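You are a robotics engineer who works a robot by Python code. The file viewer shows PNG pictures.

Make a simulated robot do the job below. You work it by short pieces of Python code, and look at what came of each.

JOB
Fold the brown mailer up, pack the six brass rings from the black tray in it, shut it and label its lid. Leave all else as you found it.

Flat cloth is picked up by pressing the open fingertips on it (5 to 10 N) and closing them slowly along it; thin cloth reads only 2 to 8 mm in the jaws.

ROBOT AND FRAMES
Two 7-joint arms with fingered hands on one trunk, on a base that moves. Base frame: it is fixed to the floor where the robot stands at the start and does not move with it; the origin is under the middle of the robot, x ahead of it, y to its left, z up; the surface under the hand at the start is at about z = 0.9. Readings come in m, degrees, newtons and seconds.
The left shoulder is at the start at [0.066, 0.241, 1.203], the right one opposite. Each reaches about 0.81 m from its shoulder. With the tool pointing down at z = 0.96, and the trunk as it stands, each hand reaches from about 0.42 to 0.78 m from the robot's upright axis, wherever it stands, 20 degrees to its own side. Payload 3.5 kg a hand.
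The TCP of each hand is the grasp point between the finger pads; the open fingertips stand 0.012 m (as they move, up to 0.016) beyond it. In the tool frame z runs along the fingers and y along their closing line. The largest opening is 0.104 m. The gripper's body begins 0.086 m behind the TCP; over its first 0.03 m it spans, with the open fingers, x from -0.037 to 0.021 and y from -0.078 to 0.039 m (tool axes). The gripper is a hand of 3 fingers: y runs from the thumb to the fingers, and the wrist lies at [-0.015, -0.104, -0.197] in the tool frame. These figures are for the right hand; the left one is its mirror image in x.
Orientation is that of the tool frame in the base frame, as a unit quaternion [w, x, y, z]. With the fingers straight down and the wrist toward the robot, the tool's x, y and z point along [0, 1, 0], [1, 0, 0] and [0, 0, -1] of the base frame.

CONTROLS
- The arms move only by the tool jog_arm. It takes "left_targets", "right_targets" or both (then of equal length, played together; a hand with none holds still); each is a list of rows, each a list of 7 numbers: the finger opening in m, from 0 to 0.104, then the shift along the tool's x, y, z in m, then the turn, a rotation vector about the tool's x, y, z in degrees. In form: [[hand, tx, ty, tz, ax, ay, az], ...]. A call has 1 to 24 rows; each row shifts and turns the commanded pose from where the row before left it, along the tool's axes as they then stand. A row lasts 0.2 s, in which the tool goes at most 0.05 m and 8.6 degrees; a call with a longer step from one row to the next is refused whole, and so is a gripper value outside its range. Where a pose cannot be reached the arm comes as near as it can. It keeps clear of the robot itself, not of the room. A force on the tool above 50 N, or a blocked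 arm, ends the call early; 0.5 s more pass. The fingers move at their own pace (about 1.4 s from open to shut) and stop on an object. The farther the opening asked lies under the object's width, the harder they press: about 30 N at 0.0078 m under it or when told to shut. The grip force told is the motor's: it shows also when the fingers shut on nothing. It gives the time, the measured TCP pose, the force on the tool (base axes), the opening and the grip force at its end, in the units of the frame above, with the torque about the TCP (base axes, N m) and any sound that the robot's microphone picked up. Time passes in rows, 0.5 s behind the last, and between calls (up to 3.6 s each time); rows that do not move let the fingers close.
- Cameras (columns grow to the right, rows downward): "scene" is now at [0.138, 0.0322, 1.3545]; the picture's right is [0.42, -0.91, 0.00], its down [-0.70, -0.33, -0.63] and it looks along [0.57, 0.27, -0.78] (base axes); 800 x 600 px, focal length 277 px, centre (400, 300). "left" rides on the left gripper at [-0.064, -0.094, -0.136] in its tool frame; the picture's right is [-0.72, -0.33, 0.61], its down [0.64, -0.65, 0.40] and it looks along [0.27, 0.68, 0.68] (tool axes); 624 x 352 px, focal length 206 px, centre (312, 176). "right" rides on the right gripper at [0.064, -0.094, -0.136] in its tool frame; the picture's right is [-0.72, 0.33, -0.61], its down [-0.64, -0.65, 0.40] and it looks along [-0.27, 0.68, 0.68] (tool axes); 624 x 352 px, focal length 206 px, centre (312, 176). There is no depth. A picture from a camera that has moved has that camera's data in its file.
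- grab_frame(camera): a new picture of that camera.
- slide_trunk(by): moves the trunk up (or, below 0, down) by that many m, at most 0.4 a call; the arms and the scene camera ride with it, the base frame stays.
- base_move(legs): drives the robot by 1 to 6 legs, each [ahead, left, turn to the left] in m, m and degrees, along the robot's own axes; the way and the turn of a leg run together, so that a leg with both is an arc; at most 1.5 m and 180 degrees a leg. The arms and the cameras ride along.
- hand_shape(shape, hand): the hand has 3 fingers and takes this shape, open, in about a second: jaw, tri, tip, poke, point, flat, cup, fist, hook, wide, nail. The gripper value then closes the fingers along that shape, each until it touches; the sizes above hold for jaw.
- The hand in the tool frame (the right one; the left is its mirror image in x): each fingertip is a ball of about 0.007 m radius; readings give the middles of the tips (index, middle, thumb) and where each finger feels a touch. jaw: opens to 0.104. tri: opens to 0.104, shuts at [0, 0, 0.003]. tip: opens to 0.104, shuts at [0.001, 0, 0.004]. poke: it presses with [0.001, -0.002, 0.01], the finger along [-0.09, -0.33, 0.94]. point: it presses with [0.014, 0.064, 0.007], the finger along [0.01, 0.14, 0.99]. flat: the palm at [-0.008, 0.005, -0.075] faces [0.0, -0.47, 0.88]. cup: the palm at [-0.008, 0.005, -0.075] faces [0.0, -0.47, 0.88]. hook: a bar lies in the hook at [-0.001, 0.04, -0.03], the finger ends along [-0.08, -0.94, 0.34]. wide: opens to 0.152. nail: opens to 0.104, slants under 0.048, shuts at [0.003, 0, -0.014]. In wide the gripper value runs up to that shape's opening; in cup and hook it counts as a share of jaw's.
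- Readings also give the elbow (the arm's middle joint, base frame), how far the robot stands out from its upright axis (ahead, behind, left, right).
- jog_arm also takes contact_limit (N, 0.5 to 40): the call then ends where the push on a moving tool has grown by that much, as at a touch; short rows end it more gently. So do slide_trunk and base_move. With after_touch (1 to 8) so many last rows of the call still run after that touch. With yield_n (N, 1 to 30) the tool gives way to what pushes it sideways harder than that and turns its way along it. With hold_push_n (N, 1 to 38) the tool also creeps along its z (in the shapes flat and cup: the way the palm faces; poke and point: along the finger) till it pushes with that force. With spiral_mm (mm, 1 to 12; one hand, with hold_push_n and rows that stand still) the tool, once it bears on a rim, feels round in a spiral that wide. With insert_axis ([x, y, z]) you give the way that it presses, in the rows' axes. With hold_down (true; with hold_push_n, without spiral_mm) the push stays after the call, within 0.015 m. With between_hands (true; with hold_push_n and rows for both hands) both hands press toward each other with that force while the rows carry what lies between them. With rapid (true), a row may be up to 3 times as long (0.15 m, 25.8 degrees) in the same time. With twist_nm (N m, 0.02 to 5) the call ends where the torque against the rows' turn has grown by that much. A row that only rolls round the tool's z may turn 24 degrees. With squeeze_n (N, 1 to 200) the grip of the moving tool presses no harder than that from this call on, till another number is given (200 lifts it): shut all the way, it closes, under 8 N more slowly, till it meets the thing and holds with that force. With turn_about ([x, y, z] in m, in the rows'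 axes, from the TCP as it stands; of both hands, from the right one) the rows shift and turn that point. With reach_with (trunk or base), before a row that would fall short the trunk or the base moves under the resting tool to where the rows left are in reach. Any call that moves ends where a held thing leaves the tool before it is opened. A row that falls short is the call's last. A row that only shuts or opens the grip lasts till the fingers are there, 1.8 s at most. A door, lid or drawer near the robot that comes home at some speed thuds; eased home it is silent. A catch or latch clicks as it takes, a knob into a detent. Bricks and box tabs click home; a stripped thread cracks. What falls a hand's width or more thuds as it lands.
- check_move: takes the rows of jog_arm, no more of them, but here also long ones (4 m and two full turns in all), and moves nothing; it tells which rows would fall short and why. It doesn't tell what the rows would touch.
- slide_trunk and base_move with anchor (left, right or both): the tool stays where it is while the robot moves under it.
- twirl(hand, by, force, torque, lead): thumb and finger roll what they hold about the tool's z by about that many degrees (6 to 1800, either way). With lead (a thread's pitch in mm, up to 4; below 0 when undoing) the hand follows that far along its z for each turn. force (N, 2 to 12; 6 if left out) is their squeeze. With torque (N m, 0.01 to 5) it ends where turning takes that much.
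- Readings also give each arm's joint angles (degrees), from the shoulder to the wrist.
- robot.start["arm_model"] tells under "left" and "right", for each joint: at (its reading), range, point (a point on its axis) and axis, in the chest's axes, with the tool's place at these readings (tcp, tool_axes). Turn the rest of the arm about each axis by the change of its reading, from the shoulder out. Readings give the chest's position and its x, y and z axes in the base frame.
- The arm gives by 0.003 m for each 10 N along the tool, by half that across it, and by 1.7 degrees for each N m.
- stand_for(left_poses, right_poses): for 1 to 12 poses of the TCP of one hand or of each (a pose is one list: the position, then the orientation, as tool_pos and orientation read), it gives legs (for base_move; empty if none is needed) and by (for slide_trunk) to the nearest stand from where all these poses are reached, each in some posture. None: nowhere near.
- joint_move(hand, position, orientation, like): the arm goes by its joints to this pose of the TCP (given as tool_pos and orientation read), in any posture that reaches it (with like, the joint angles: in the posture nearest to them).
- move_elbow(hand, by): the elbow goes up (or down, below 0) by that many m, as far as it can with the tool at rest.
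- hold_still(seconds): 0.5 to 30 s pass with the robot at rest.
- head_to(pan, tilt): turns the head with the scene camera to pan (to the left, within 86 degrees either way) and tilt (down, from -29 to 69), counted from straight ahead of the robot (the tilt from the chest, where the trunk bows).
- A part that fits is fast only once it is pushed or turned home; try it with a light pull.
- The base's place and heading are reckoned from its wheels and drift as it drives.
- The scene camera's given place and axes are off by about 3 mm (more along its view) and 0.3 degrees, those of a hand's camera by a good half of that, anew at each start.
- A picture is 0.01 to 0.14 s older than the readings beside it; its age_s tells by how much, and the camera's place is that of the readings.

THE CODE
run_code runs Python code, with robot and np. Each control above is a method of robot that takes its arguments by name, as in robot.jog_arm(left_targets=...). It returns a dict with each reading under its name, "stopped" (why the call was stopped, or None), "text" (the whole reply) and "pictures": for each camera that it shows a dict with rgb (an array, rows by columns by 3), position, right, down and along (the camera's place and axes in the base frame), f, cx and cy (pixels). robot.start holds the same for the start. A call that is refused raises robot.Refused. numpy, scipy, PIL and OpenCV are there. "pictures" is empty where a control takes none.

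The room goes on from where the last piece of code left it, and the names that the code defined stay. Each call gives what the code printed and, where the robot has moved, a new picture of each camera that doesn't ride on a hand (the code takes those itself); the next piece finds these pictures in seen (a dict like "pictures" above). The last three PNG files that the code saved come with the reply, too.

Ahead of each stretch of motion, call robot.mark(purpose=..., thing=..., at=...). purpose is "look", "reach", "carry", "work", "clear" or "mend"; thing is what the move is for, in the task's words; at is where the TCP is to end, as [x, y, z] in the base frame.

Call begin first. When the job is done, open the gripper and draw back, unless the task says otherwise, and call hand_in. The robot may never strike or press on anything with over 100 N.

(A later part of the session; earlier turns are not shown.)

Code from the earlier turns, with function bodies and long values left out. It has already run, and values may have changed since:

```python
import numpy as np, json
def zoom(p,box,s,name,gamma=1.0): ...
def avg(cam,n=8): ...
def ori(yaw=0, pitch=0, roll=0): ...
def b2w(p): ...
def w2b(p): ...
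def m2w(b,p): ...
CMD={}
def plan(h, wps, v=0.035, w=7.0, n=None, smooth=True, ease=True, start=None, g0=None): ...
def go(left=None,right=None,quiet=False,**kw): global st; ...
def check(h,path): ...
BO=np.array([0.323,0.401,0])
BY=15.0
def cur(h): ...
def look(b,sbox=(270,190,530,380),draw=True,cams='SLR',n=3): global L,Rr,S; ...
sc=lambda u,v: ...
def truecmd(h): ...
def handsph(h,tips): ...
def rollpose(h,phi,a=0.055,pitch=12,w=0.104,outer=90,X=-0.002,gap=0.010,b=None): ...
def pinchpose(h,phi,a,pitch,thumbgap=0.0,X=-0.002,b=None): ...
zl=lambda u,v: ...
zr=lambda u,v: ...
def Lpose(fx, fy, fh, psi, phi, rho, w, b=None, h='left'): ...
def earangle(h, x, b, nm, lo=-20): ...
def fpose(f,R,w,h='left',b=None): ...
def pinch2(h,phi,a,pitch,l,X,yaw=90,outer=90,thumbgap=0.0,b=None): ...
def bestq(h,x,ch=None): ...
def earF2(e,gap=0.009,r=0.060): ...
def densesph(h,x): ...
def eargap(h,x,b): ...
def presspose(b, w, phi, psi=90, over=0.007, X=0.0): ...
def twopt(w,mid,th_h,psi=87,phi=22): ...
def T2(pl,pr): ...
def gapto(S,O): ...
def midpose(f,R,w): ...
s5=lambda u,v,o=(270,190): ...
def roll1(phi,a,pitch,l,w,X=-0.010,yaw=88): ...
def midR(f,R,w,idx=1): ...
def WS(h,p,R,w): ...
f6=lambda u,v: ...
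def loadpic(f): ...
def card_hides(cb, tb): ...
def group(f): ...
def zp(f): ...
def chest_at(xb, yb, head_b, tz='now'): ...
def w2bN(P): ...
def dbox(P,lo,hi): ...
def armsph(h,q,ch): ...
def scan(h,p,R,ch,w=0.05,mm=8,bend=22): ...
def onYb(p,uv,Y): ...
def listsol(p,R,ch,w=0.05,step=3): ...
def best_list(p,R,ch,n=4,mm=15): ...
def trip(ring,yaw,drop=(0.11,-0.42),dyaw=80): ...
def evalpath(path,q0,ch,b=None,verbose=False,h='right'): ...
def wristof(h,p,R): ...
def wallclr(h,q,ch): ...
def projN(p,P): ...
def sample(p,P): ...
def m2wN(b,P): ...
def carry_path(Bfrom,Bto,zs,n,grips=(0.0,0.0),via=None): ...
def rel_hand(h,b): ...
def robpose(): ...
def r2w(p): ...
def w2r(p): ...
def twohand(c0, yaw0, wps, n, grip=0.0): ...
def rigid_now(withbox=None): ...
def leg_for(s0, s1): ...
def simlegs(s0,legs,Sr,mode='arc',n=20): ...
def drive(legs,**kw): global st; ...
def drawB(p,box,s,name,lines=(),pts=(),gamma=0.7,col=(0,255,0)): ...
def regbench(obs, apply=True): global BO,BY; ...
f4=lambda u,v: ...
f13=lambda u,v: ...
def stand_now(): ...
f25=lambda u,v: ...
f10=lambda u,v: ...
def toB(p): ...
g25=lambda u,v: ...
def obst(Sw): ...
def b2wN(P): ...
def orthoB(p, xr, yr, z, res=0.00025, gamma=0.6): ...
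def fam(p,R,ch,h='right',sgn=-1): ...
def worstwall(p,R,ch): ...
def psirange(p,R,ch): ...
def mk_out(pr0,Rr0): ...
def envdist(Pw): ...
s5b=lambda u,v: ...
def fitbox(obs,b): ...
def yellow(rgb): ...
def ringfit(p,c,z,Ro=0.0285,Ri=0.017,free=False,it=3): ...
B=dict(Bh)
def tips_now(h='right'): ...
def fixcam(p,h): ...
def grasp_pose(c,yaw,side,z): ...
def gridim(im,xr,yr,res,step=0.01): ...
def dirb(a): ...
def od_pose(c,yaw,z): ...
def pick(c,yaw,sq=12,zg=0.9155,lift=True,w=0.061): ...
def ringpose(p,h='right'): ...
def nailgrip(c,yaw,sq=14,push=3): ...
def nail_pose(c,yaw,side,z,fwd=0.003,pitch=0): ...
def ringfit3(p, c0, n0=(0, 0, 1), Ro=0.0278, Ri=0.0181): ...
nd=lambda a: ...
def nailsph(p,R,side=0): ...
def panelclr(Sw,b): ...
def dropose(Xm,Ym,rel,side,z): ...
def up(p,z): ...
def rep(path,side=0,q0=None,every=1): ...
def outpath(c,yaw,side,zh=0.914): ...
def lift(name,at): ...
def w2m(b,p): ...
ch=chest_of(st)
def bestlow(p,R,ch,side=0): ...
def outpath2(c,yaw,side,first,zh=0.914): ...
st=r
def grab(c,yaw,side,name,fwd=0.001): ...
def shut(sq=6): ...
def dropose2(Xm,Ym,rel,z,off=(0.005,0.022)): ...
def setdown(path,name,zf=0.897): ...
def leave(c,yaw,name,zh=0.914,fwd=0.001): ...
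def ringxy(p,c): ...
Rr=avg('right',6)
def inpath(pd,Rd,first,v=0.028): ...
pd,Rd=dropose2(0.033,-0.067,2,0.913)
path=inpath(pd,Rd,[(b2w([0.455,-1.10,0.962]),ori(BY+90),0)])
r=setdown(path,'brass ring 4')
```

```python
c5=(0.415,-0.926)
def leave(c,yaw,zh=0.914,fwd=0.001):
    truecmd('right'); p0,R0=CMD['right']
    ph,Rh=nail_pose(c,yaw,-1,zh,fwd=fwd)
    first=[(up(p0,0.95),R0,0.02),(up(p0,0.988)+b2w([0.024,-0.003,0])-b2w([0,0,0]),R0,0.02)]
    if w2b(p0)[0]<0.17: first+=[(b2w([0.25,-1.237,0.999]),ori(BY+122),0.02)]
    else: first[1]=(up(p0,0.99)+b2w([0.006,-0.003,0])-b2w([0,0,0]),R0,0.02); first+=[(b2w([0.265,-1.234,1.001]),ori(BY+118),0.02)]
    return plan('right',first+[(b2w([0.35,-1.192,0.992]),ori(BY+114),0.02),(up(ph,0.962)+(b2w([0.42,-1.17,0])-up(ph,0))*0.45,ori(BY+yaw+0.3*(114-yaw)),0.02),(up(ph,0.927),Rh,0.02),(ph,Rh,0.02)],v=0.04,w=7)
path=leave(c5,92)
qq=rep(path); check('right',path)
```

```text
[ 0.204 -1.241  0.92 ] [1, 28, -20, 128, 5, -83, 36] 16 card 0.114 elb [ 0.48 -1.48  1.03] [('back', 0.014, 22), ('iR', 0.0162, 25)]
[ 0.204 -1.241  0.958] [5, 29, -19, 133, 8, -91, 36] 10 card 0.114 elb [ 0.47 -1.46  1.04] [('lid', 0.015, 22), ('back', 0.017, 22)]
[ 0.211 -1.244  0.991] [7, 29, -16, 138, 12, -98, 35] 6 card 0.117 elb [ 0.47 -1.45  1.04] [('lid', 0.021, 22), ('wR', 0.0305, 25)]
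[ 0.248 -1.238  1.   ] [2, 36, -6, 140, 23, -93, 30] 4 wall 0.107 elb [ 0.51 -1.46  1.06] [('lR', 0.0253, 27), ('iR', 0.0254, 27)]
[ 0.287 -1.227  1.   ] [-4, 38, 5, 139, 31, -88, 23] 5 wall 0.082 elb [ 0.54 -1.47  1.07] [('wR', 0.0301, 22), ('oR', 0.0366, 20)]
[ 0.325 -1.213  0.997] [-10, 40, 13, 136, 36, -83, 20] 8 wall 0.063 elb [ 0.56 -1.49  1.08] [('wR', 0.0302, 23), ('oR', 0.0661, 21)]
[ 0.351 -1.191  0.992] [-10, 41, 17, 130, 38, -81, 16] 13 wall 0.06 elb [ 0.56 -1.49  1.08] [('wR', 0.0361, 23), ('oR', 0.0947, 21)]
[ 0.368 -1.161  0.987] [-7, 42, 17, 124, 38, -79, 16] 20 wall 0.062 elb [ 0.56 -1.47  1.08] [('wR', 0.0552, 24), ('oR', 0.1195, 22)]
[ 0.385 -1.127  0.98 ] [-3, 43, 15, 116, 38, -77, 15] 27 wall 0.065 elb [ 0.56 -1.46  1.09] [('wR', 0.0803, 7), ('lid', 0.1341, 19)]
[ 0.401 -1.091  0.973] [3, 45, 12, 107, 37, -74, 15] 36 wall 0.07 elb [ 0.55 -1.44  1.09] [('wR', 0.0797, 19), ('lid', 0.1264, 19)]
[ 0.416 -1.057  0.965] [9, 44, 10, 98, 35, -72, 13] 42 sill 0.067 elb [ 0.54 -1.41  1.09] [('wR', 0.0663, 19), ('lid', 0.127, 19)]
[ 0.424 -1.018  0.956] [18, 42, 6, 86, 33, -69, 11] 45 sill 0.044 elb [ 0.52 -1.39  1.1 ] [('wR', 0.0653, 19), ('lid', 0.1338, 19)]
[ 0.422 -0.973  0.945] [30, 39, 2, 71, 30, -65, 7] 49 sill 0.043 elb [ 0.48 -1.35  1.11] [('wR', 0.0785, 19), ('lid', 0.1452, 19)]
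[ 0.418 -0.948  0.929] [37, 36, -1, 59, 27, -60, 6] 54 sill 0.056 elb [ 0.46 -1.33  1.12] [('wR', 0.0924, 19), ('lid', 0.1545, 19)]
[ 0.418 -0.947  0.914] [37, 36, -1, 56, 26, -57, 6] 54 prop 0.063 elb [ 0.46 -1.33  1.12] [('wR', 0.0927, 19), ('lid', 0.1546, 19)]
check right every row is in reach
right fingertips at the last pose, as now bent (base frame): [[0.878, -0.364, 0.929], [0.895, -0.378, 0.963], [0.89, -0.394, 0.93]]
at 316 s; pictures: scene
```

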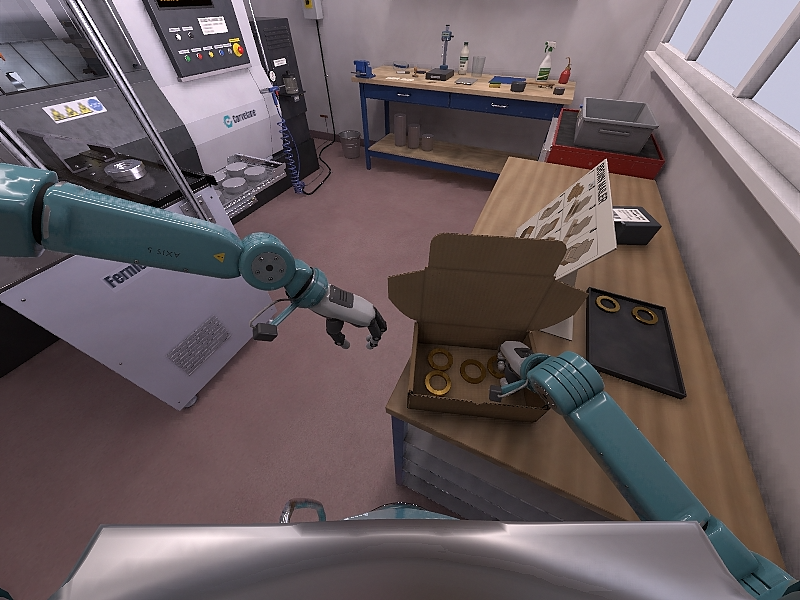

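```python
robot.mark(purpose='reach',thing='brass ring 5',at=[float(v) for v in np.round(path[-1][0],3)])
r=go(right=path,squeeze_n=6)
print(np.round(w2b(np.array(st['right_elbow'])),3),r['right_fingertips'])
look(B,cams='R',draw=False,n=4)
print(ringfit(fixcam(Rr,'right'),c5,0.912,free=True),ringfit(Rr,c5,0.912,free=True),ringxy(Rr,c5))
```

```text
t 319.5 stopped None
  right [0.8865, -0.3781, 0.9141] [0.001, -0.192, 0.981, 0.0] F [-0.9, -0.2, -0.8] w 0.0206 gf 0.0 q [36.8, 37.9, -5.4, 57.2, 28.7, -56.8, 9.0] elb [1.0619, -0.721, 1.1187]
   right joints allow a turn about the tool's z of : [70.0, -40.0]
   stops so far : 1, the hardest at 50 N
   err mm right [ 1.1 -1.1  0.1] 0.4
[ 0.463 -1.331  1.119] [[0.0035, 0.0171, -0.0132], [-0.0076, -0.0031, -0.0465], [0.003, -0.0182, -0.0145]]
(array([ 0.4132, -0.9241,  0.0277,  0.0181]), 60, 0.44) (array([ 0.414 , -0.9255,  0.0277,  0.0181]), 60, 0.43) (array([ 0.41312578, -0.9242581 ]), np.float64(0.9122))
at 319 s; pictures: scene, o2.png
```

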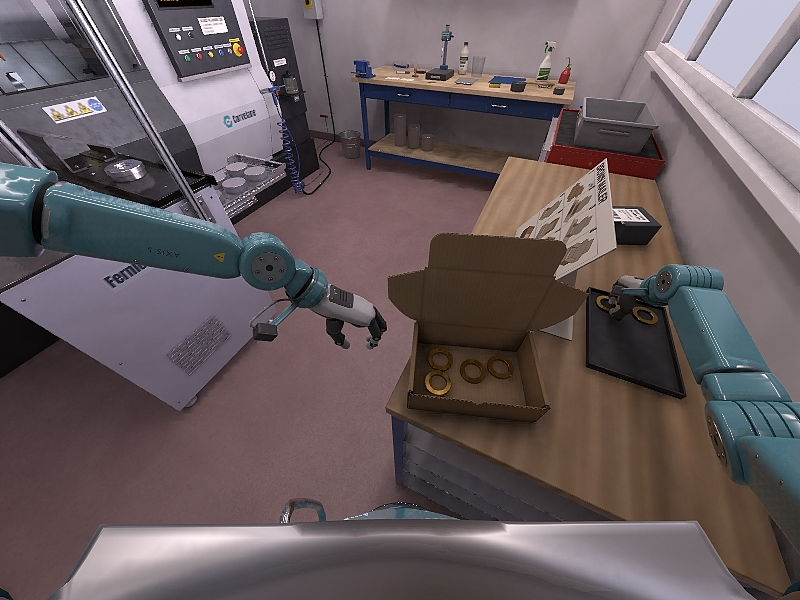

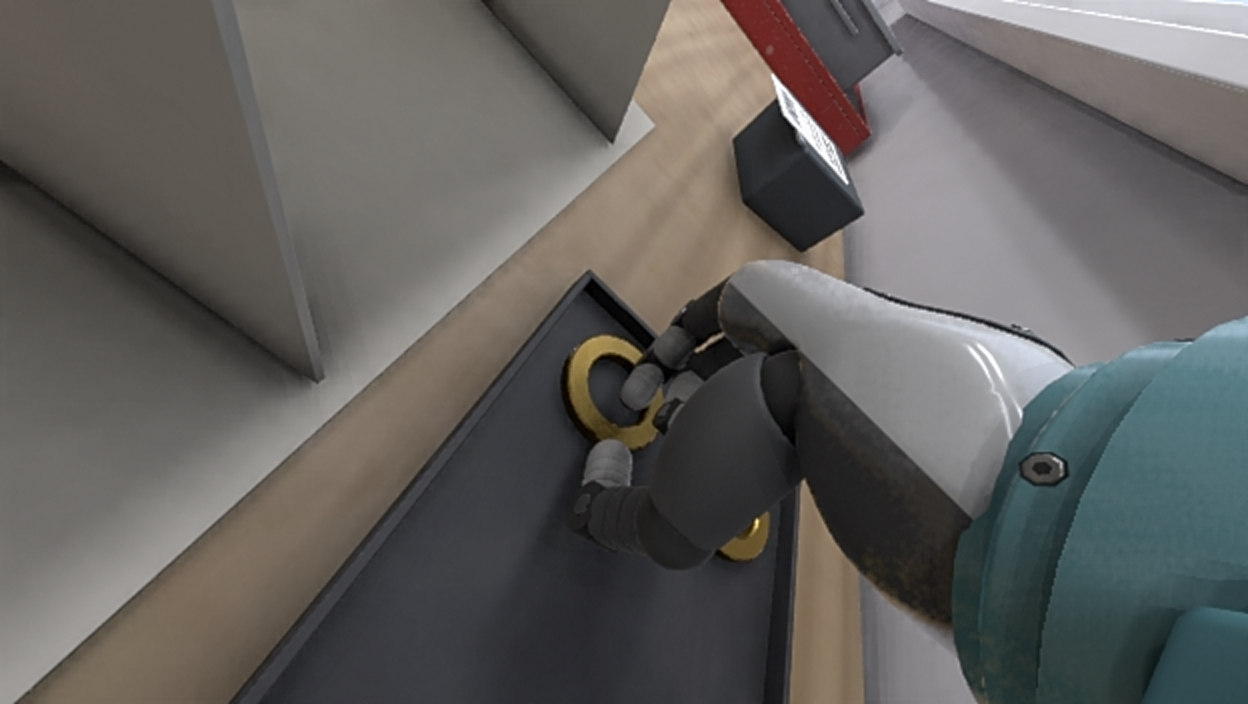

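```python
DISP=[('R5h',avg('right',10),BO.copy(),BY),('S5',avg('scene',10),BO.copy(),BY)]
c5,zz=ringxy(Rr,c5)
r=grab(c5,92,-1,'brass ring 5')
if cur('right')[0][2]<0.903:
    r=shut()
    Rr=avg('right',4); f=ringfit3(Rr,(0.002,0.02,-0.013),nd(0)); print(f)
    t=r.get('right_touch')
    if t and t[0] and t[2] and f and f['c'][2]<-0.0125:
        pd,Rd=dropose2(0.029,-0.068,2,0.92)
        r=lift('brass ring 5',pd); print(r['right_fingertips'])
Rr=avg('right',6); zoom(Rr,(240,140,400,300),5,'z0.png',0.7)
print(ringfit3(Rr,(0.002,0.022,-0.008),nd(-8)))
```

```text
down True [ 0.4183 -0.9458  0.9001] [-0.2, -0.4, 1.9] [[0.0061, 0.0122, -0.0072], None, None] [[0.0035, 0.0171, -0.0132], [-0.0076, -0.0031, -0.0465], [0.003, -0.0182, -0.0145]]
[ 0.4179 -0.9461  0.8996]
shut None [ 0.4182 -0.9455  0.8986] [0.1, 0.2, 2.5] 0.0071 5.9 [[0.0053, 0.0082, -0.0099], None, [0.003, -0.0063, -0.015]] [[0.004, 0.0093, -0.0143], [-0.0081, -0.0023, -0.0493], [0.0025, -0.0119, -0.0146]]
[ 0.4177 -0.9462  0.8979]
{'c': array([ 0.0028,  0.019 , -0.015 ]), 'droop': np.float64(0.7), 'roll': np.float64(-2.6), 'n': 96, 'rms': 0.34}
lift None [ 0.4176 -0.9473  0.9247] [-0.1, 0.1, -1.2] 0.0049 14.0 [[0.0039, 0.0029, -0.0122], None, [0.0041, -0.0061, -0.0125]]
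[[0.0058, 0.0082, -0.0146], [-0.0082, -0.0016, -0.0575], [0.0029, -0.0105, -0.0156]]
{'c': array([ 0.0055,  0.0206, -0.0092]), 'droop': np.float64(-7.3), 'roll': np.float64(1.4), 'n': 104, 'rms': 0.57}
at 325 s; pictures: scene, z0.png
```

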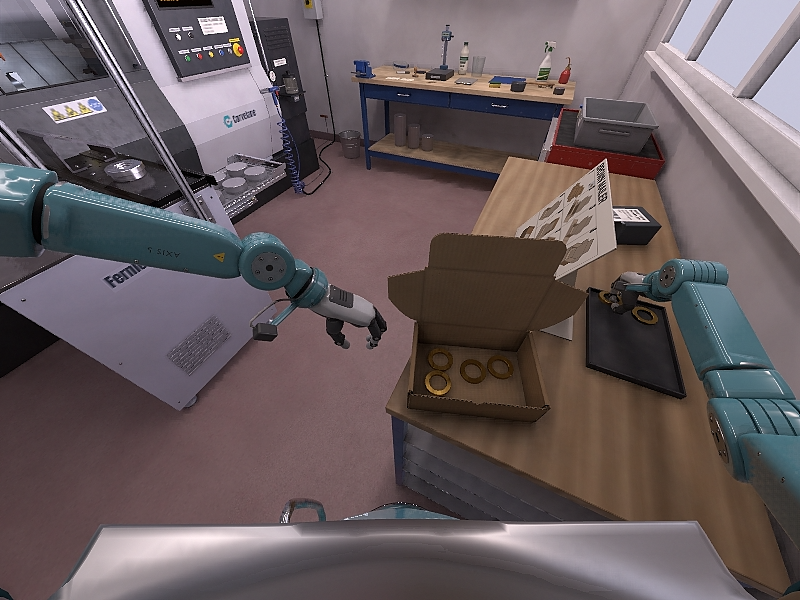

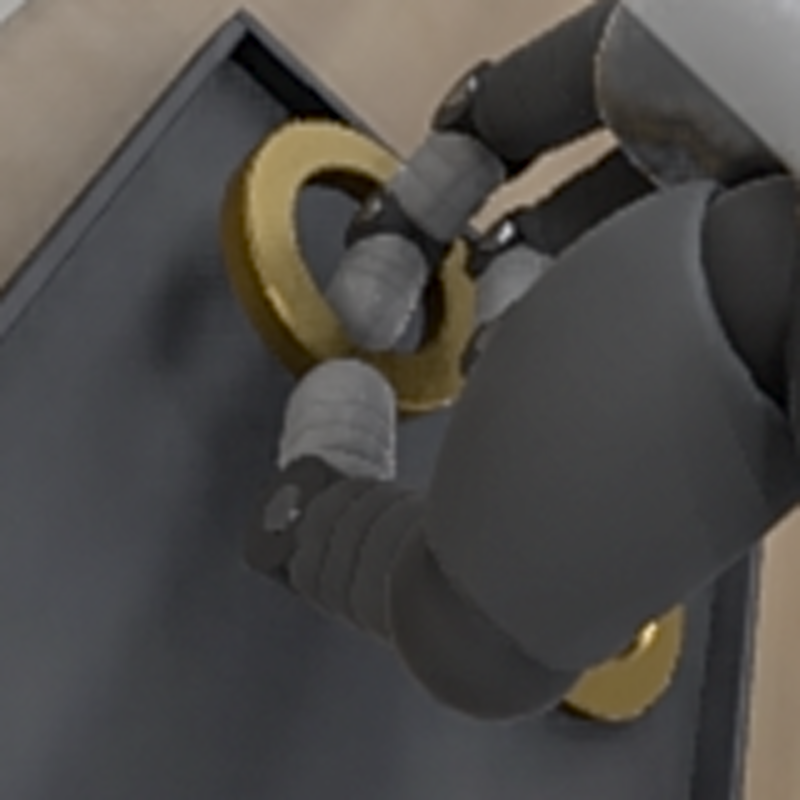

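```python
pd,Rd=dropose2(0.0305,-0.0685,2,0.921,off=(0.004,0.0205))
path=inpath(pd,Rd,[(b2w([0.418,-1.0,0.948]),ori(BY+94),0),(b2w([0.405,-1.10,0.978]),ori(BY+101),0)],v=0.031)
qq=rep(path,-1,every=2)
w_,mm,qq=evalpath(path,st['right_joint angles'],ch); print(w_,mm,len(path))
if w_[0]>0.035 and mm>=2:
    r=setdown(path,'brass ring 5',zf=0.9045)
    look(B,cams='R',draw=False,n=4)
```

```text
[ 0.418 -0.961  0.933] [33, 39, -3, 65, 29, -61, 11] 53 sill 0.055 elb [ 0.48 -1.34  1.12] [('wR', 0.0815, 19), ('lid', 0.1457, 19)]
[ 0.417 -1.018  0.954] [18, 44, 3, 87, 33, -69, 16] 46 sill 0.053 elb [ 0.52 -1.38  1.1 ] [('wR', 0.0558, 19), ('lid', 0.1245, 19)]
[ 0.412 -1.076  0.971] [5, 47, 9, 104, 37, -72, 20] 40 wall 0.064 elb [ 0.56 -1.42  1.1 ] [('wR', 0.0707, 19), ('lid', 0.1245, 19)]
[ 0.391 -1.131  0.987] [-5, 46, 16, 118, 38, -77, 20] 26 wall 0.053 elb [ 0.57 -1.46  1.1 ] [('wR', 0.0862, 7), ('oR', 0.1348, 36)]
[ 0.36  -1.182  1.001] [-10, 44, 18, 130, 39, -81, 21] 14 wall 0.049 elb [ 0.57 -1.48  1.09] [('wR', 0.0453, 23), ('oR', 0.0888, 36)]
[ 0.317 -1.216  1.007] [-8, 41, 11, 138, 34, -87, 25] 6 wall 0.065 elb [ 0.56 -1.48  1.08] [('wR', 0.0282, 22), ('oR', 0.0428, 36)]
[ 0.256 -1.236  1.009] [3, 36, -5, 141, 24, -95, 31] 3 wall 0.106 elb [ 0.51 -1.45  1.06] [('lR', 0.018, 33), ('oR', 0.0182, 33)]
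[ 0.207 -1.249  0.999] [8, 27, -17, 139, 10, -101, 34] 5 card 0.121 elb [ 0.46 -1.45  1.03] [('lR', 0.0228, 42), ('iR', 0.0228, 42)]
[ 0.204 -1.242  0.935] [1, 26, -18, 130, 5, -87, 34] 13 card 0.115 elb [ 0.47 -1.48  1.03] [('iR', 0.0144, 42), ('back', 0.0149, 33)]
[ 0.204 -1.242  0.921] [0, 26, -18, 128, 4, -84, 34] 15 card 0.116 elb [ 0.47 -1.49  1.03] [('base', 0.0081, 33), ('iR', 0.0144, 42)]
(0.049, 'wall') 3 18
in None [ 0.2056 -1.2446  0.921 ] [0.5, -1.1, 1.3] 0.0027 14.0 [[0.0055, 0.0019, -0.0103], None, [0.0061, -0.0067, -0.0114]] None elb [ 0.489 -1.468  1.039]
down False [ 0.2049 -1.2439  0.9042] [1.1, 0.5, 2.5] 0.0028 [[0.0069, 0.0023, -0.0094], None, [0.0048, -0.0071, -0.0123]] None
open 0.0184 [-0.2, -0.6, 0.2] None None
at 332 s; pictures: scene, o2.png
```

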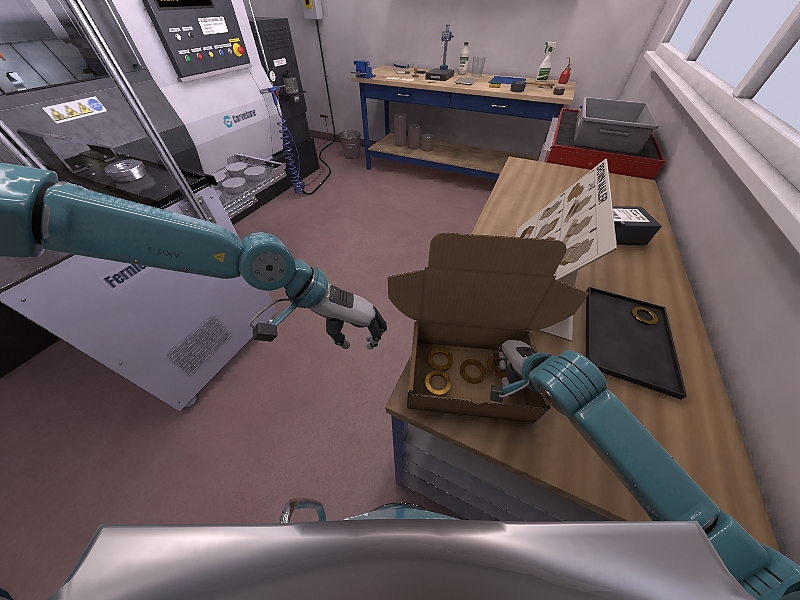

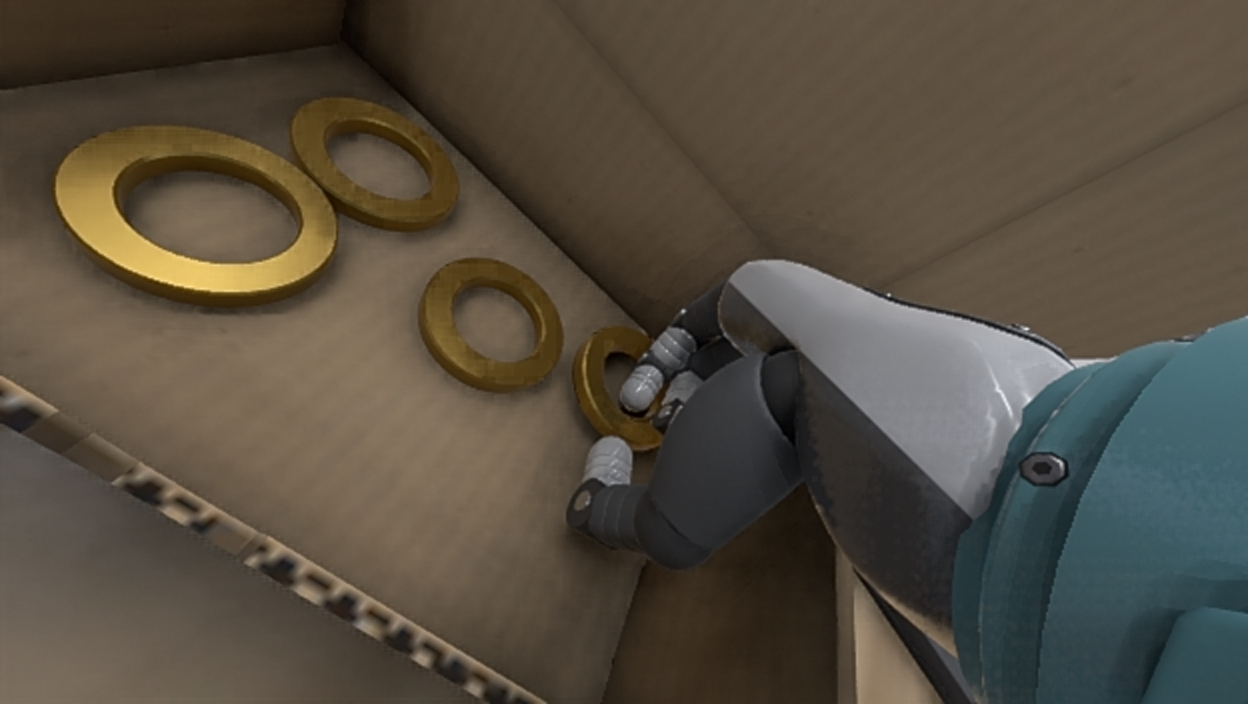

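```python
c6=(0.4965,-0.930)
truecmd('right'); p0,R0=CMD['right']
def path6(yaw):
    ph,Rh=nail_pose(c6,yaw,-1,0.914,fwd=0.001)
    return plan('right',[(up(p0,0.95),R0,0.02),(up(p0,0.99)+b2w([0.006,-0.003,0])-b2w([0,0,0]),R0,0.02),(b2w([0.265,-1.234,1.001]),ori(BY+116),0.02),(b2w([0.352,-1.19,0.99]),ori(BY+108),0.02),(b2w([0.44,-1.07,0.945]),ori(BY+84),0.02),(b2w([0.48,-0.98,0.922]),ori(BY+yaw+2),0.02),(ph,Rh,0.02)],v=0.04,w=7)
path=path6(70)
qq=rep(path); check('right',path)
```

```text
[ 0.205 -1.243  0.925] [2, 31, -22, 129, 6, -84, 39] 14 card 0.116 elb [ 0.49 -1.47  1.04] [('iR', 0.0155, 25), ('lR', 0.0159, 25)]
[ 0.206 -1.243  0.964] [6, 31, -20, 134, 10, -92, 39] 9 card 0.116 elb [ 0.48 -1.45  1.04] [('lid', 0.0179, 22), ('back', 0.0224, 22)]
[ 0.216 -1.246  0.993] [7, 32, -17, 139, 14, -97, 37] 5 card 0.119 elb [ 0.48 -1.44  1.05] [('lid', 0.0243, 22), ('wR', 0.032, 25)]
[ 0.256 -1.237  1.001] [1, 39, -6, 140, 25, -91, 32] 4 wall 0.095 elb [ 0.53 -1.45  1.07] [('oR', 0.026, 20), ('lR', 0.026, 20)]
[ 0.293 -1.224  1.   ] [-5, 41, 4, 139, 30, -87, 29] 5 wall 0.072 elb [ 0.55 -1.47  1.08] [('wR', 0.028, 22), ('oR', 0.0414, 20)]
[ 0.328 -1.207  0.995] [-10, 43, 11, 135, 33, -83, 27] 8 wall 0.055 elb [ 0.56 -1.48  1.09] [('wR', 0.0274, 23), ('oR', 0.0721, 21)]
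[ 0.356 -1.186  0.989] [-11, 43, 15, 131, 34, -81, 25] 13 wall 0.053 elb [ 0.57 -1.48  1.09] [('wR', 0.0442, 23), ('oR', 0.1037, 21)]
[ 0.38 -1.16  0.98] [-9, 43, 16, 125, 33, -79, 26] 19 wall 0.054 elb [ 0.57 -1.48  1.09] [('wR', 0.0715, 6), ('oR', 0.1292, 31)]
[ 0.403 -1.131  0.968] [-6, 44, 15, 117, 31, -77, 28] 26 wall 0.057 elb [ 0.56 -1.47  1.09] [('wR', 0.0947, 19), ('lid', 0.1272, 19)]
[ 0.424 -1.1    0.955] [-1, 42, 13, 109, 27, -75, 29] 34 wall 0.07 elb [ 0.55 -1.45  1.09] [('wR', 0.0723, 19), ('lid', 0.1213, 19)]
[ 0.441 -1.068  0.944] [5, 41, 11, 100, 24, -74, 29] 40 sill 0.084 elb [ 0.53 -1.43  1.08] [('wR', 0.0606, 19), ('lid', 0.1235, 19)]
[ 0.457 -1.034  0.936] [12, 40, 9, 90, 21, -72, 29] 43 sill 0.06 elb [ 0.52 -1.41  1.09] [('wR', 0.0683, 19), ('lid', 0.1371, 19)]
[ 0.471 -1.     0.927] [21, 40, 6, 78, 18, -68, 29] 46 sill 0.044 elb [ 0.5  -1.38  1.09] [('wR', 0.0918, 19), ('lid', 0.1596, 19)]
[ 0.486 -0.966  0.918] [30, 39, 3, 63, 16, -63, 28] 51 sill 0.038 elb [ 0.48 -1.35  1.11] [('wR', 0.1238, 19), ('lid', 0.1883, 19)]
[ 0.492 -0.951  0.914] [36, 38, 2, 55, 14, -60, 27] 52 sill 0.038 elb [ 0.47 -1.33  1.12] [('wR', 0.1394, 19), ('oR', 0.191, 38)]
check right every row is in reach
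right fingertips at the last pose, as now bent (base frame): [[0.953, -0.337, 0.929], [0.964, -0.358, 0.964], [0.952, -0.371, 0.931]]
at 332 s; pictures: scene
```

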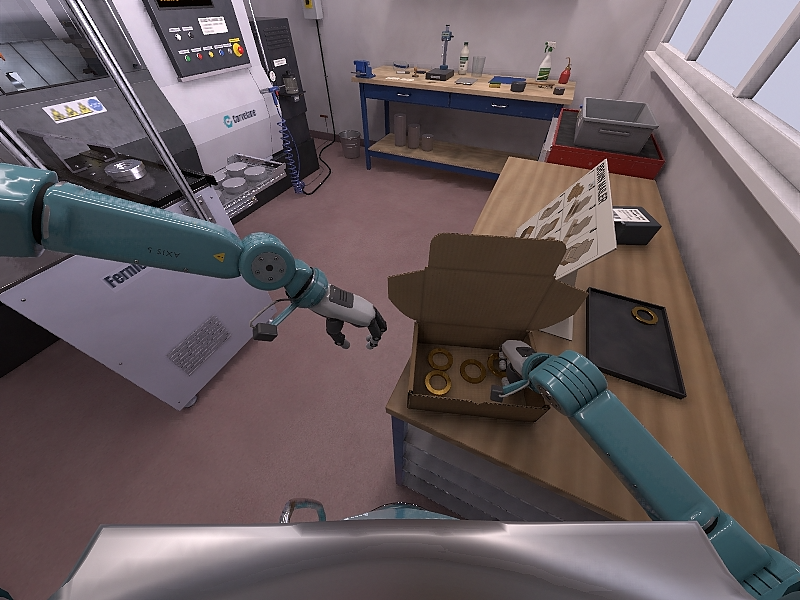

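```python
robot.mark(purpose='reach',thing='brass ring 6',at=[float(v) for v in np.round(path[-1][0],3)])
r=go(right=path,squeeze_n=6)
print(np.round(w2b(np.array(st['right_elbow'])),3),r['right_fingertips'])
look(B,cams='R',draw=False,n=8); DISP.append(('R6h',Rr,BO.copy(),BY))
print(ringfit(fixcam(Rr,'right'),c6,0.912,free=True),ringfit(Rr,c6,0.912,free=True),ringxy(Rr,c6))
```

```text
t 335.6 stopped None
  right [0.9541, -0.3537, 0.9148] [0.001, -0.008, 1.0, 0.0] F [-0.4, 0.3, 0.0] w 0.0184 gf 0.0 q [35.9, 39.6, -1.6, 54.9, 16.9, -59.6, 28.3] elb [1.073, -0.7161, 1.1204]
   right joints allow a turn about the tool's z of : [50.0, -40.0]
   stops so far : 1, the hardest at 50 N
   err mm right [-1.3  1.1  0.8] 0.4
[ 0.475 -1.331  1.12 ] [[0.0018, 0.0168, -0.0133], [-0.0088, -0.0028, -0.0473], [0.0029, -0.0166, -0.0156]]
(array([ 0.499 , -0.9322,  0.0276,  0.0176]), 56, 0.33) (array([ 0.4986, -0.9302,  0.0278,  0.0177]), 57, 0.41) (array([ 0.49966431, -0.93161838]), np.float64(0.9111))
at 336 s; pictures: scene, o2.png
```

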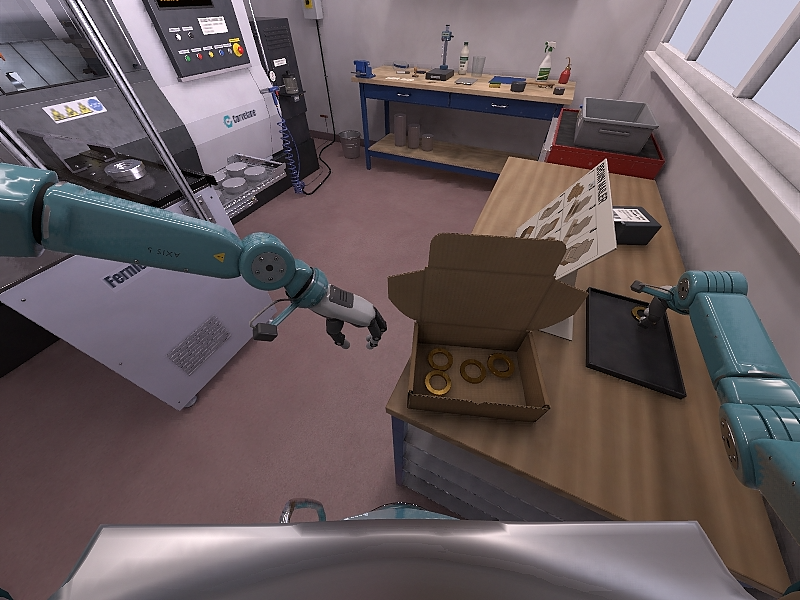

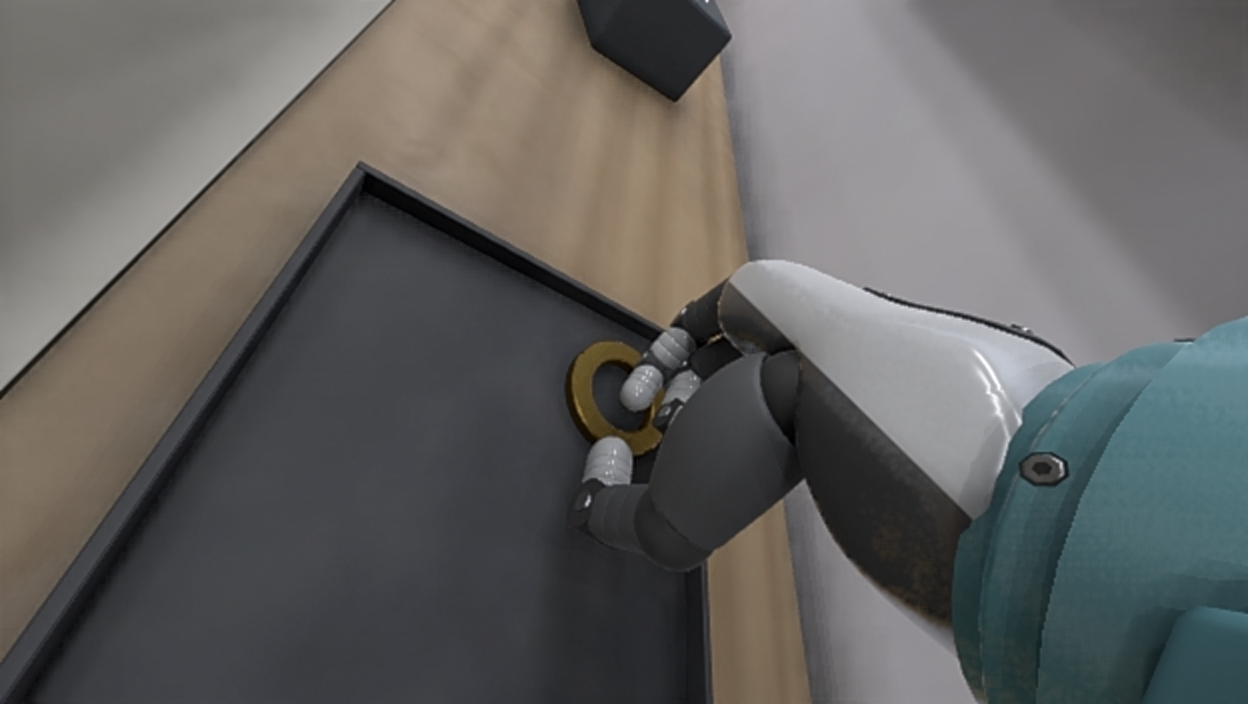

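```python
c6,zz=ringxy(Rr,c6)
r=grab(c6,70,-1,'brass ring 6')
pd,Rd=dropose2(0.0175,-0.008,-6,0.921,off=(0.004,0.0205))
if cur('right')[0][2]<0.903:
    r=shut()
    Rr=avg('right',4); f=ringfit3(Rr,(0.002,0.02,-0.013),nd(0)); print(f)
    t=r.get('right_touch')
    if t and t[0] and t[2] and f and f['c'][2]<-0.0125:
        r=lift('brass ring 6',pd); print(r['right_fingertips'])
Rr=avg('right',6); zoom(Rr,(240,140,400,300),5,'z0.png',0.7)
print(ringfit3(Rr,(0.002,0.022,-0.008),nd(-8)))
path=inpath(pd,Rd,[(b2w([0.473,-1.0,0.936]),ori(BY+76),0),(b2w([0.425,-1.105,0.968]),ori(BY+92),0)],v=0.033)
qq=rep(path,-1)
```

```text
down True [ 0.4944 -0.9519  0.899 ] [-0.2, 0.3, 0.3] [[0.0062, 0.0127, -0.0066], None, None] [[0.0023, 0.0176, -0.0143], [-0.0088, -0.0028, -0.0473], [0.0029, -0.0166, -0.0156]]
[ 0.4945 -0.9527  0.8996]
shut None [ 0.4944 -0.9506  0.8986] [0.0, 1.3, 3.1] 0.0089 6.3 [[0.0057, 0.0117, -0.009], None, [0.0032, -0.005, -0.014]] [[0.0023, 0.0096, -0.0139], [-0.0088, -0.0028, -0.0473], [0.0024, -0.0115, -0.0149]]
[ 0.4949 -0.952   0.896 ]
{'c': array([ 0.0044,  0.0175, -0.0147]), 'droop': np.float64(-0.5), 'roll': np.float64(-3.6), 'n': 92, 'rms': 0.22}
lift None [ 0.4947 -0.9529  0.9237] [0.4, -0.3, -1.6] 0.0048 14.5 [[0.0041, 0.0033, -0.0128], None, [0.0039, -0.0065, -0.0109]]
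[[0.0046, 0.0078, -0.0139], [-0.009, -0.0036, -0.0579], [0.003, -0.0106, -0.0153]]
{'c': array([ 0.0043,  0.0207, -0.008 ]), 'droop': np.float64(-7.5), 'roll': np.float64(1.8), 'n': 100, 'rms': 0.84}
Traceback (most recent call last):
  File "code220", line 4, in rep
    w_,mm,qq=evalpath(path,st['right_joint angles'] if q0 is None else q0,ch,None,False)
             ~~~~~~~~^^^^^^^^^^^^^^^^^^^^^^^^^^^^^^^^^^^^^^^^^^^^^^^^^^^^^^^^^^^^^^^^^^^
  File "code162", line 14, in evalpath
    o=obst(np.vstack([armsph(h,q,ch),WS(h,x[0],x[1],x[2])])); k=min(o,key=o.get)
                      ~~~~~~^^^^^^^^
  File "code157", line 29, in armsph
    pts=fk(h,q,ch,True)[2]; sh,el,wr=pts[1],pts[3],(pts[5]+pts[6])/2
        ~~^^^^^^^^^^^^^
  File "code13", line 13, in fk
    Ri=axrot(A['ax'][i],np.radians(q[i]-A['at'][i])); t=t+R@(A['pt'][i]-Ri@A['pt'][i]); R=R@Ri
                                   ~^^^
IndexError: too many indices for array: array is 0-dimensional, but 1 were indexed
at 341 s; pictures: scene, z0.png
```

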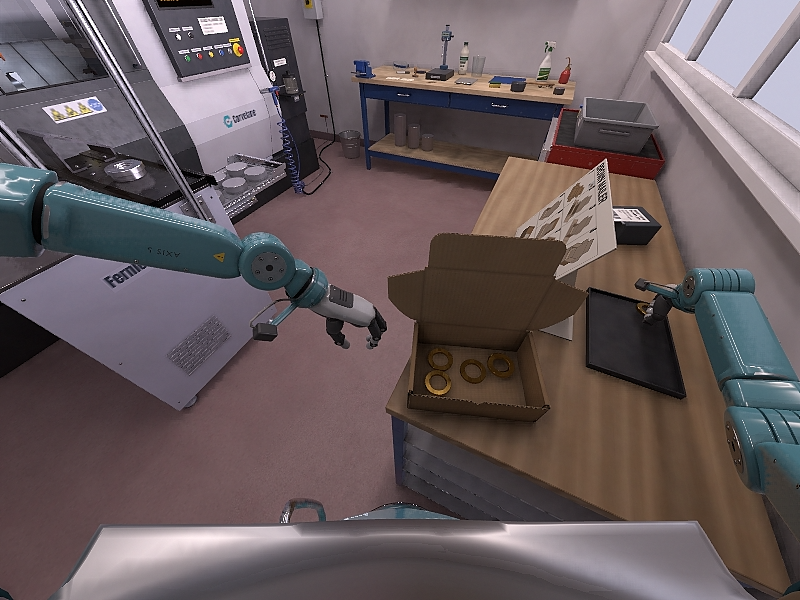

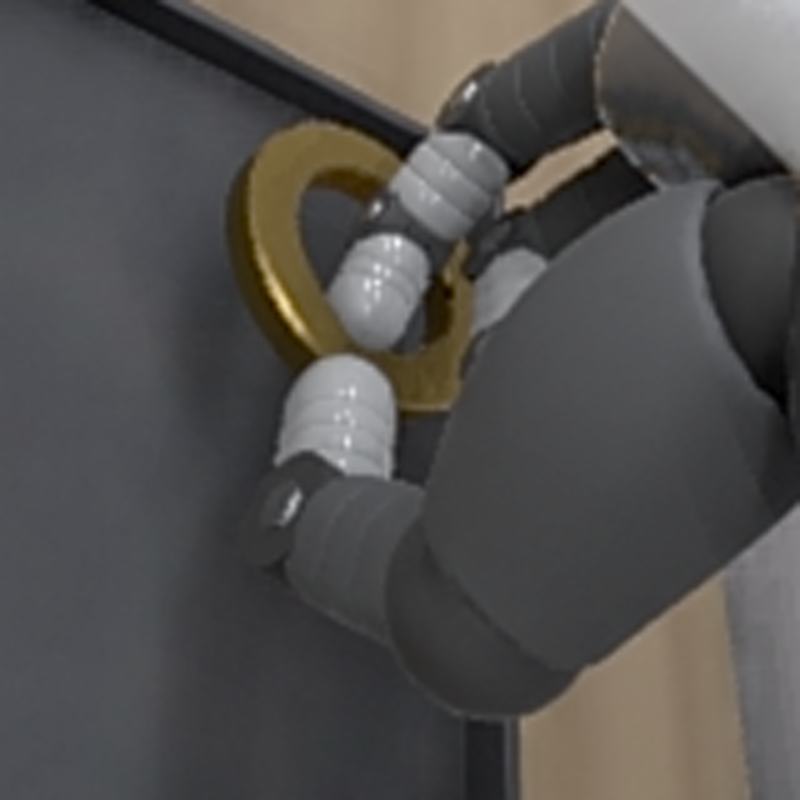

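```python
pd,Rd=dropose2(0.019,-0.008,6,0.921,off=(0.004,0.0205)); print(np.round(w2b(pd),3))
path=plan('right',[(b2w([0.473,-1.0,0.936]),ori(BY+77),0),(b2w([0.425,-1.105,0.968]),ori(BY+97),0),(b2w([0.345,-1.195,1.003]),ori(BY+118),0),(b2w([0.258,-1.233,1.008]),ori(BY+124),0),(b2w([0.168,-1.266,0.998]),ori(BY+118),0),(up(pd,0.96),Rd,0),(pd,Rd,0)],v=0.033,w=6)
qq=rep(path,-1); check('right',path)
```

```text
[ 0.152 -1.271  0.921]
[ 0.488 -0.968  0.928] [30, 41, 1, 65, 19, -64, 29] 51 sill 0.03 elb [ 0.49 -1.35  1.11] [('wR', 0.1237, 19), ('lid', 0.1888, 19)]
[ 0.475 -0.996  0.935] [22, 42, 4, 77, 22, -67, 28] 47 sill 0.033 elb [ 0.51 -1.38  1.1 ] [('wR', 0.0977, 19), ('lid', 0.1656, 19)]
[ 0.462 -1.024  0.943] [14, 44, 7, 87, 26, -70, 27] 45 sill 0.045 elb [ 0.53 -1.4   1.1 ] [('wR', 0.0791, 19), ('lid', 0.148, 19)]
[ 0.45  -1.052  0.951] [7, 45, 10, 96, 29, -71, 26] 43 sill 0.062 elb [ 0.54 -1.42  1.1 ] [('wR', 0.0725, 19), ('lid', 0.138, 19)]
[ 0.437 -1.08   0.96 ] [1, 46, 13, 104, 33, -72, 25] 40 wall 0.061 elb [ 0.56 -1.44  1.1 ] [('wR', 0.0788, 19), ('lid', 0.1359, 19)]
[ 0.424 -1.107  0.969] [-5, 48, 15, 111, 36, -72, 24] 33 wall 0.047 elb [ 0.57 -1.45  1.11] [('wR', 0.0946, 19), ('lid', 0.1405, 19)]
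[ 0.408 -1.132  0.979] [-9, 47, 18, 117, 39, -74, 21] 26 wall 0.043 elb [ 0.58 -1.47  1.1 ] [('wR', 0.102, 6), ('lid', 0.1479, 19)]
[ 0.387 -1.156  0.989] [-11, 47, 19, 123, 41, -76, 19] 21 wall 0.04 elb [ 0.58 -1.48  1.1 ] [('wR', 0.076, 6), ('oR', 0.1214, 36)]
[ 0.365 -1.178  0.998] [-12, 47, 19, 128, 43, -77, 18] 15 wall 0.039 elb [ 0.58 -1.48  1.1 ] [('wR', 0.0482, 23), ('oR', 0.0929, 36)]
[ 0.342 -1.197  1.003] [-12, 46, 17, 132, 43, -79, 17] 12 wall 0.041 elb [ 0.58 -1.48  1.1 ] [('wR', 0.0297, 23), ('oR', 0.0658, 35)]
[ 0.315 -1.212  1.006] [-9, 47, 11, 135, 41, -80, 21] 8 wall 0.046 elb [ 0.57 -1.47  1.1 ] [('wR', 0.0251, 22), ('oR', 0.0385, 35)]
[ 0.285 -1.223  1.007] [-3, 45, 4, 137, 37, -84, 23] 6 wall 0.063 elb [ 0.56 -1.46  1.09] [('oR', 0.0195, 34), ('lR', 0.0195, 34)]
[ 0.254 -1.235  1.008] [2, 42, -4, 139, 33, -88, 25] 5 wall 0.083 elb [ 0.54 -1.44  1.08] [('lR', 0.0178, 33), ('iR', 0.0178, 33)]
[ 0.221 -1.247  1.007] [7, 36, -12, 140, 25, -94, 29] 4 wall 0.118 elb [ 0.5  -1.44  1.06] [('lR', 0.0243, 43), ('iR', 0.0243, 43)]
[ 0.189 -1.259  1.003] [11, 29, -19, 139, 16, -99, 31] 4 card 0.134 elb [ 0.46 -1.44  1.04] [('lid', 0.0283, 33), ('back', 0.0332, 33)]
[ 0.166 -1.267  0.997] [12, 25, -24, 138, 10, -101, 33] 6 card 0.144 elb [ 0.44 -1.44  1.03] [('lid', 0.0282, 33), ('back', 0.0306, 33)]
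[ 0.152 -1.271  0.967] [10, 22, -28, 134, 2, -96, 35] 10 card 0.147 elb [ 0.43 -1.46  1.02] [('front', 0.0259, 29), ('back', 0.0272, 33)]
[ 0.152 -1.271  0.936] [6, 22, -29, 130, 0, -90, 37] 14 card 0.145 elb [ 0.44 -1.47  1.02] [('front', 0.0186, 30), ('base', 0.0228, 33)]
[ 0.152 -1.271  0.921] [5, 23, -30, 128, -1, -87, 37] 16 card 0.144 elb [ 0.44 -1.48  1.02] [('base', 0.0081, 33), ('front', 0.0176, 31)]
check right every row is in reach
right fingertips at the last pose, as now bent (base frame): [[0.742, -0.773, 0.937], [0.759, -0.77, 0.981], [0.756, -0.785, 0.939]]
at 341 s; pictures: scene
```

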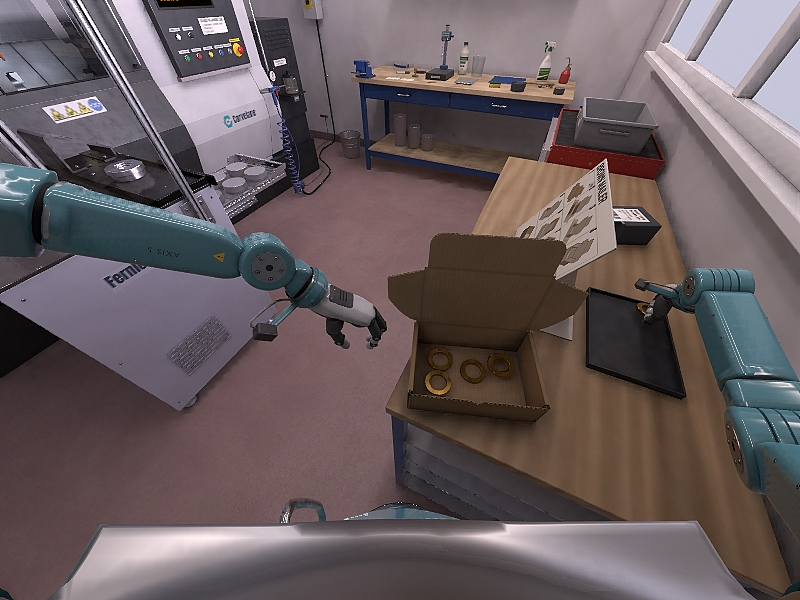

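```python
robot.mark(purpose='carry',thing='brass ring 6',at=[float(v) for v in np.round(up(pd,0.906),3)])
r=robot.move_elbow(hand='right',by=-0.012); st=r; print(r['stopped'],r['right_joint angles'],np.round(w2b(np.array(st['right_elbow'])),3),r['right_gripper_width'],r.get('right_touch'))
print(truecmd('right'))
path=plan('right',[(b2w([0.473,-1.0,0.936]),ori(BY+77),0),(b2w([0.425,-1.105,0.968]),ori(BY+97),0),(b2w([0.345,-1.195,1.003]),ori(BY+118),0),(b2w([0.258,-1.233,1.008]),ori(BY+124),0),(b2w([0.168,-1.266,0.998]),ori(BY+118),0),(up(pd,0.96),Rd,0),(pd,Rd,0)],v=0.033,w=6)
qq=rep(path,-1,every=3)
w_,mm,qq=evalpath(path,st['right_joint angles'],ch); print(w_,mm,len(path))
if w_[0]>0.028 and mm>=2 and r.get('right_touch'):
    r=setdown(path,'brass ring 6',zf=0.9045)
    look(B,cams='R',draw=False,n=4)
```

```text
None [35.2, 37.3, 5.1, 57.2, 13.0, -62.4, 25.0] [ 0.469 -1.336  1.118] 0.0048 [[0.0037, 0.0035, -0.013], None, [0.0038, -0.0057, -0.0111]]
[-0.00050092  0.00066333  0.00059833]
[ 0.488 -0.967  0.928] [30, 38, 6, 65, 15, -65, 25] 50 sill 0.029 elb [ 0.48 -1.35  1.11] [('wR', 0.1241, 19), ('lid', 0.1892, 19)]
[ 0.45  -1.052  0.951] [8, 41, 13, 96, 27, -73, 22] 41 sill 0.062 elb [ 0.53 -1.42  1.08] [('wR', 0.0725, 19), ('lid', 0.138, 19)]
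[ 0.408 -1.133  0.979] [-7, 42, 20, 117, 37, -77, 17] 26 wall 0.059 elb [ 0.56 -1.47  1.09] [('wR', 0.102, 6), ('lid', 0.1479, 19)]
[ 0.342 -1.197  1.003] [-9, 41, 18, 132, 42, -82, 13] 12 wall 0.059 elb [ 0.56 -1.48  1.08] [('wR', 0.0297, 23), ('oR', 0.0658, 35)]
[ 0.254 -1.235  1.008] [2, 36, -1, 139, 32, -91, 20] 5 wall 0.102 elb [ 0.52 -1.45  1.06] [('lR', 0.0178, 33), ('iR', 0.0178, 33)]
[ 0.166 -1.267  0.997] [11, 23, -23, 138, 9, -101, 30] 6 card 0.144 elb [ 0.43 -1.45  1.03] [('lid', 0.0282, 33), ('back', 0.0306, 33)]
[ 0.152 -1.271  0.921] [4, 20, -28, 128, -2, -87, 34] 16 card 0.144 elb [ 0.44 -1.49  1.02] [('base', 0.0081, 33), ('front', 0.0176, 31)]
(0.029, 'sill') 4 19
in None [ 0.1524 -1.2695  0.9213] [0.5, 0.4, -0.9] 0.004 14.0 [[0.0027, 0.0032, -0.0125], None, [0.0054, -0.0062, -0.012]] None elb [ 0.443 -1.479  1.019]
down True [ 0.1523 -1.2706  0.9049] [-0.6, -0.1, 1.1] 0.0036 [[0.003, 0.0022, -0.0086], None, [0.0036, -0.0068, -0.0116]] None
open 0.0181 [-0.7, -1.1, 1.1] None None
at 349 s; pictures: scene, o2.png
```

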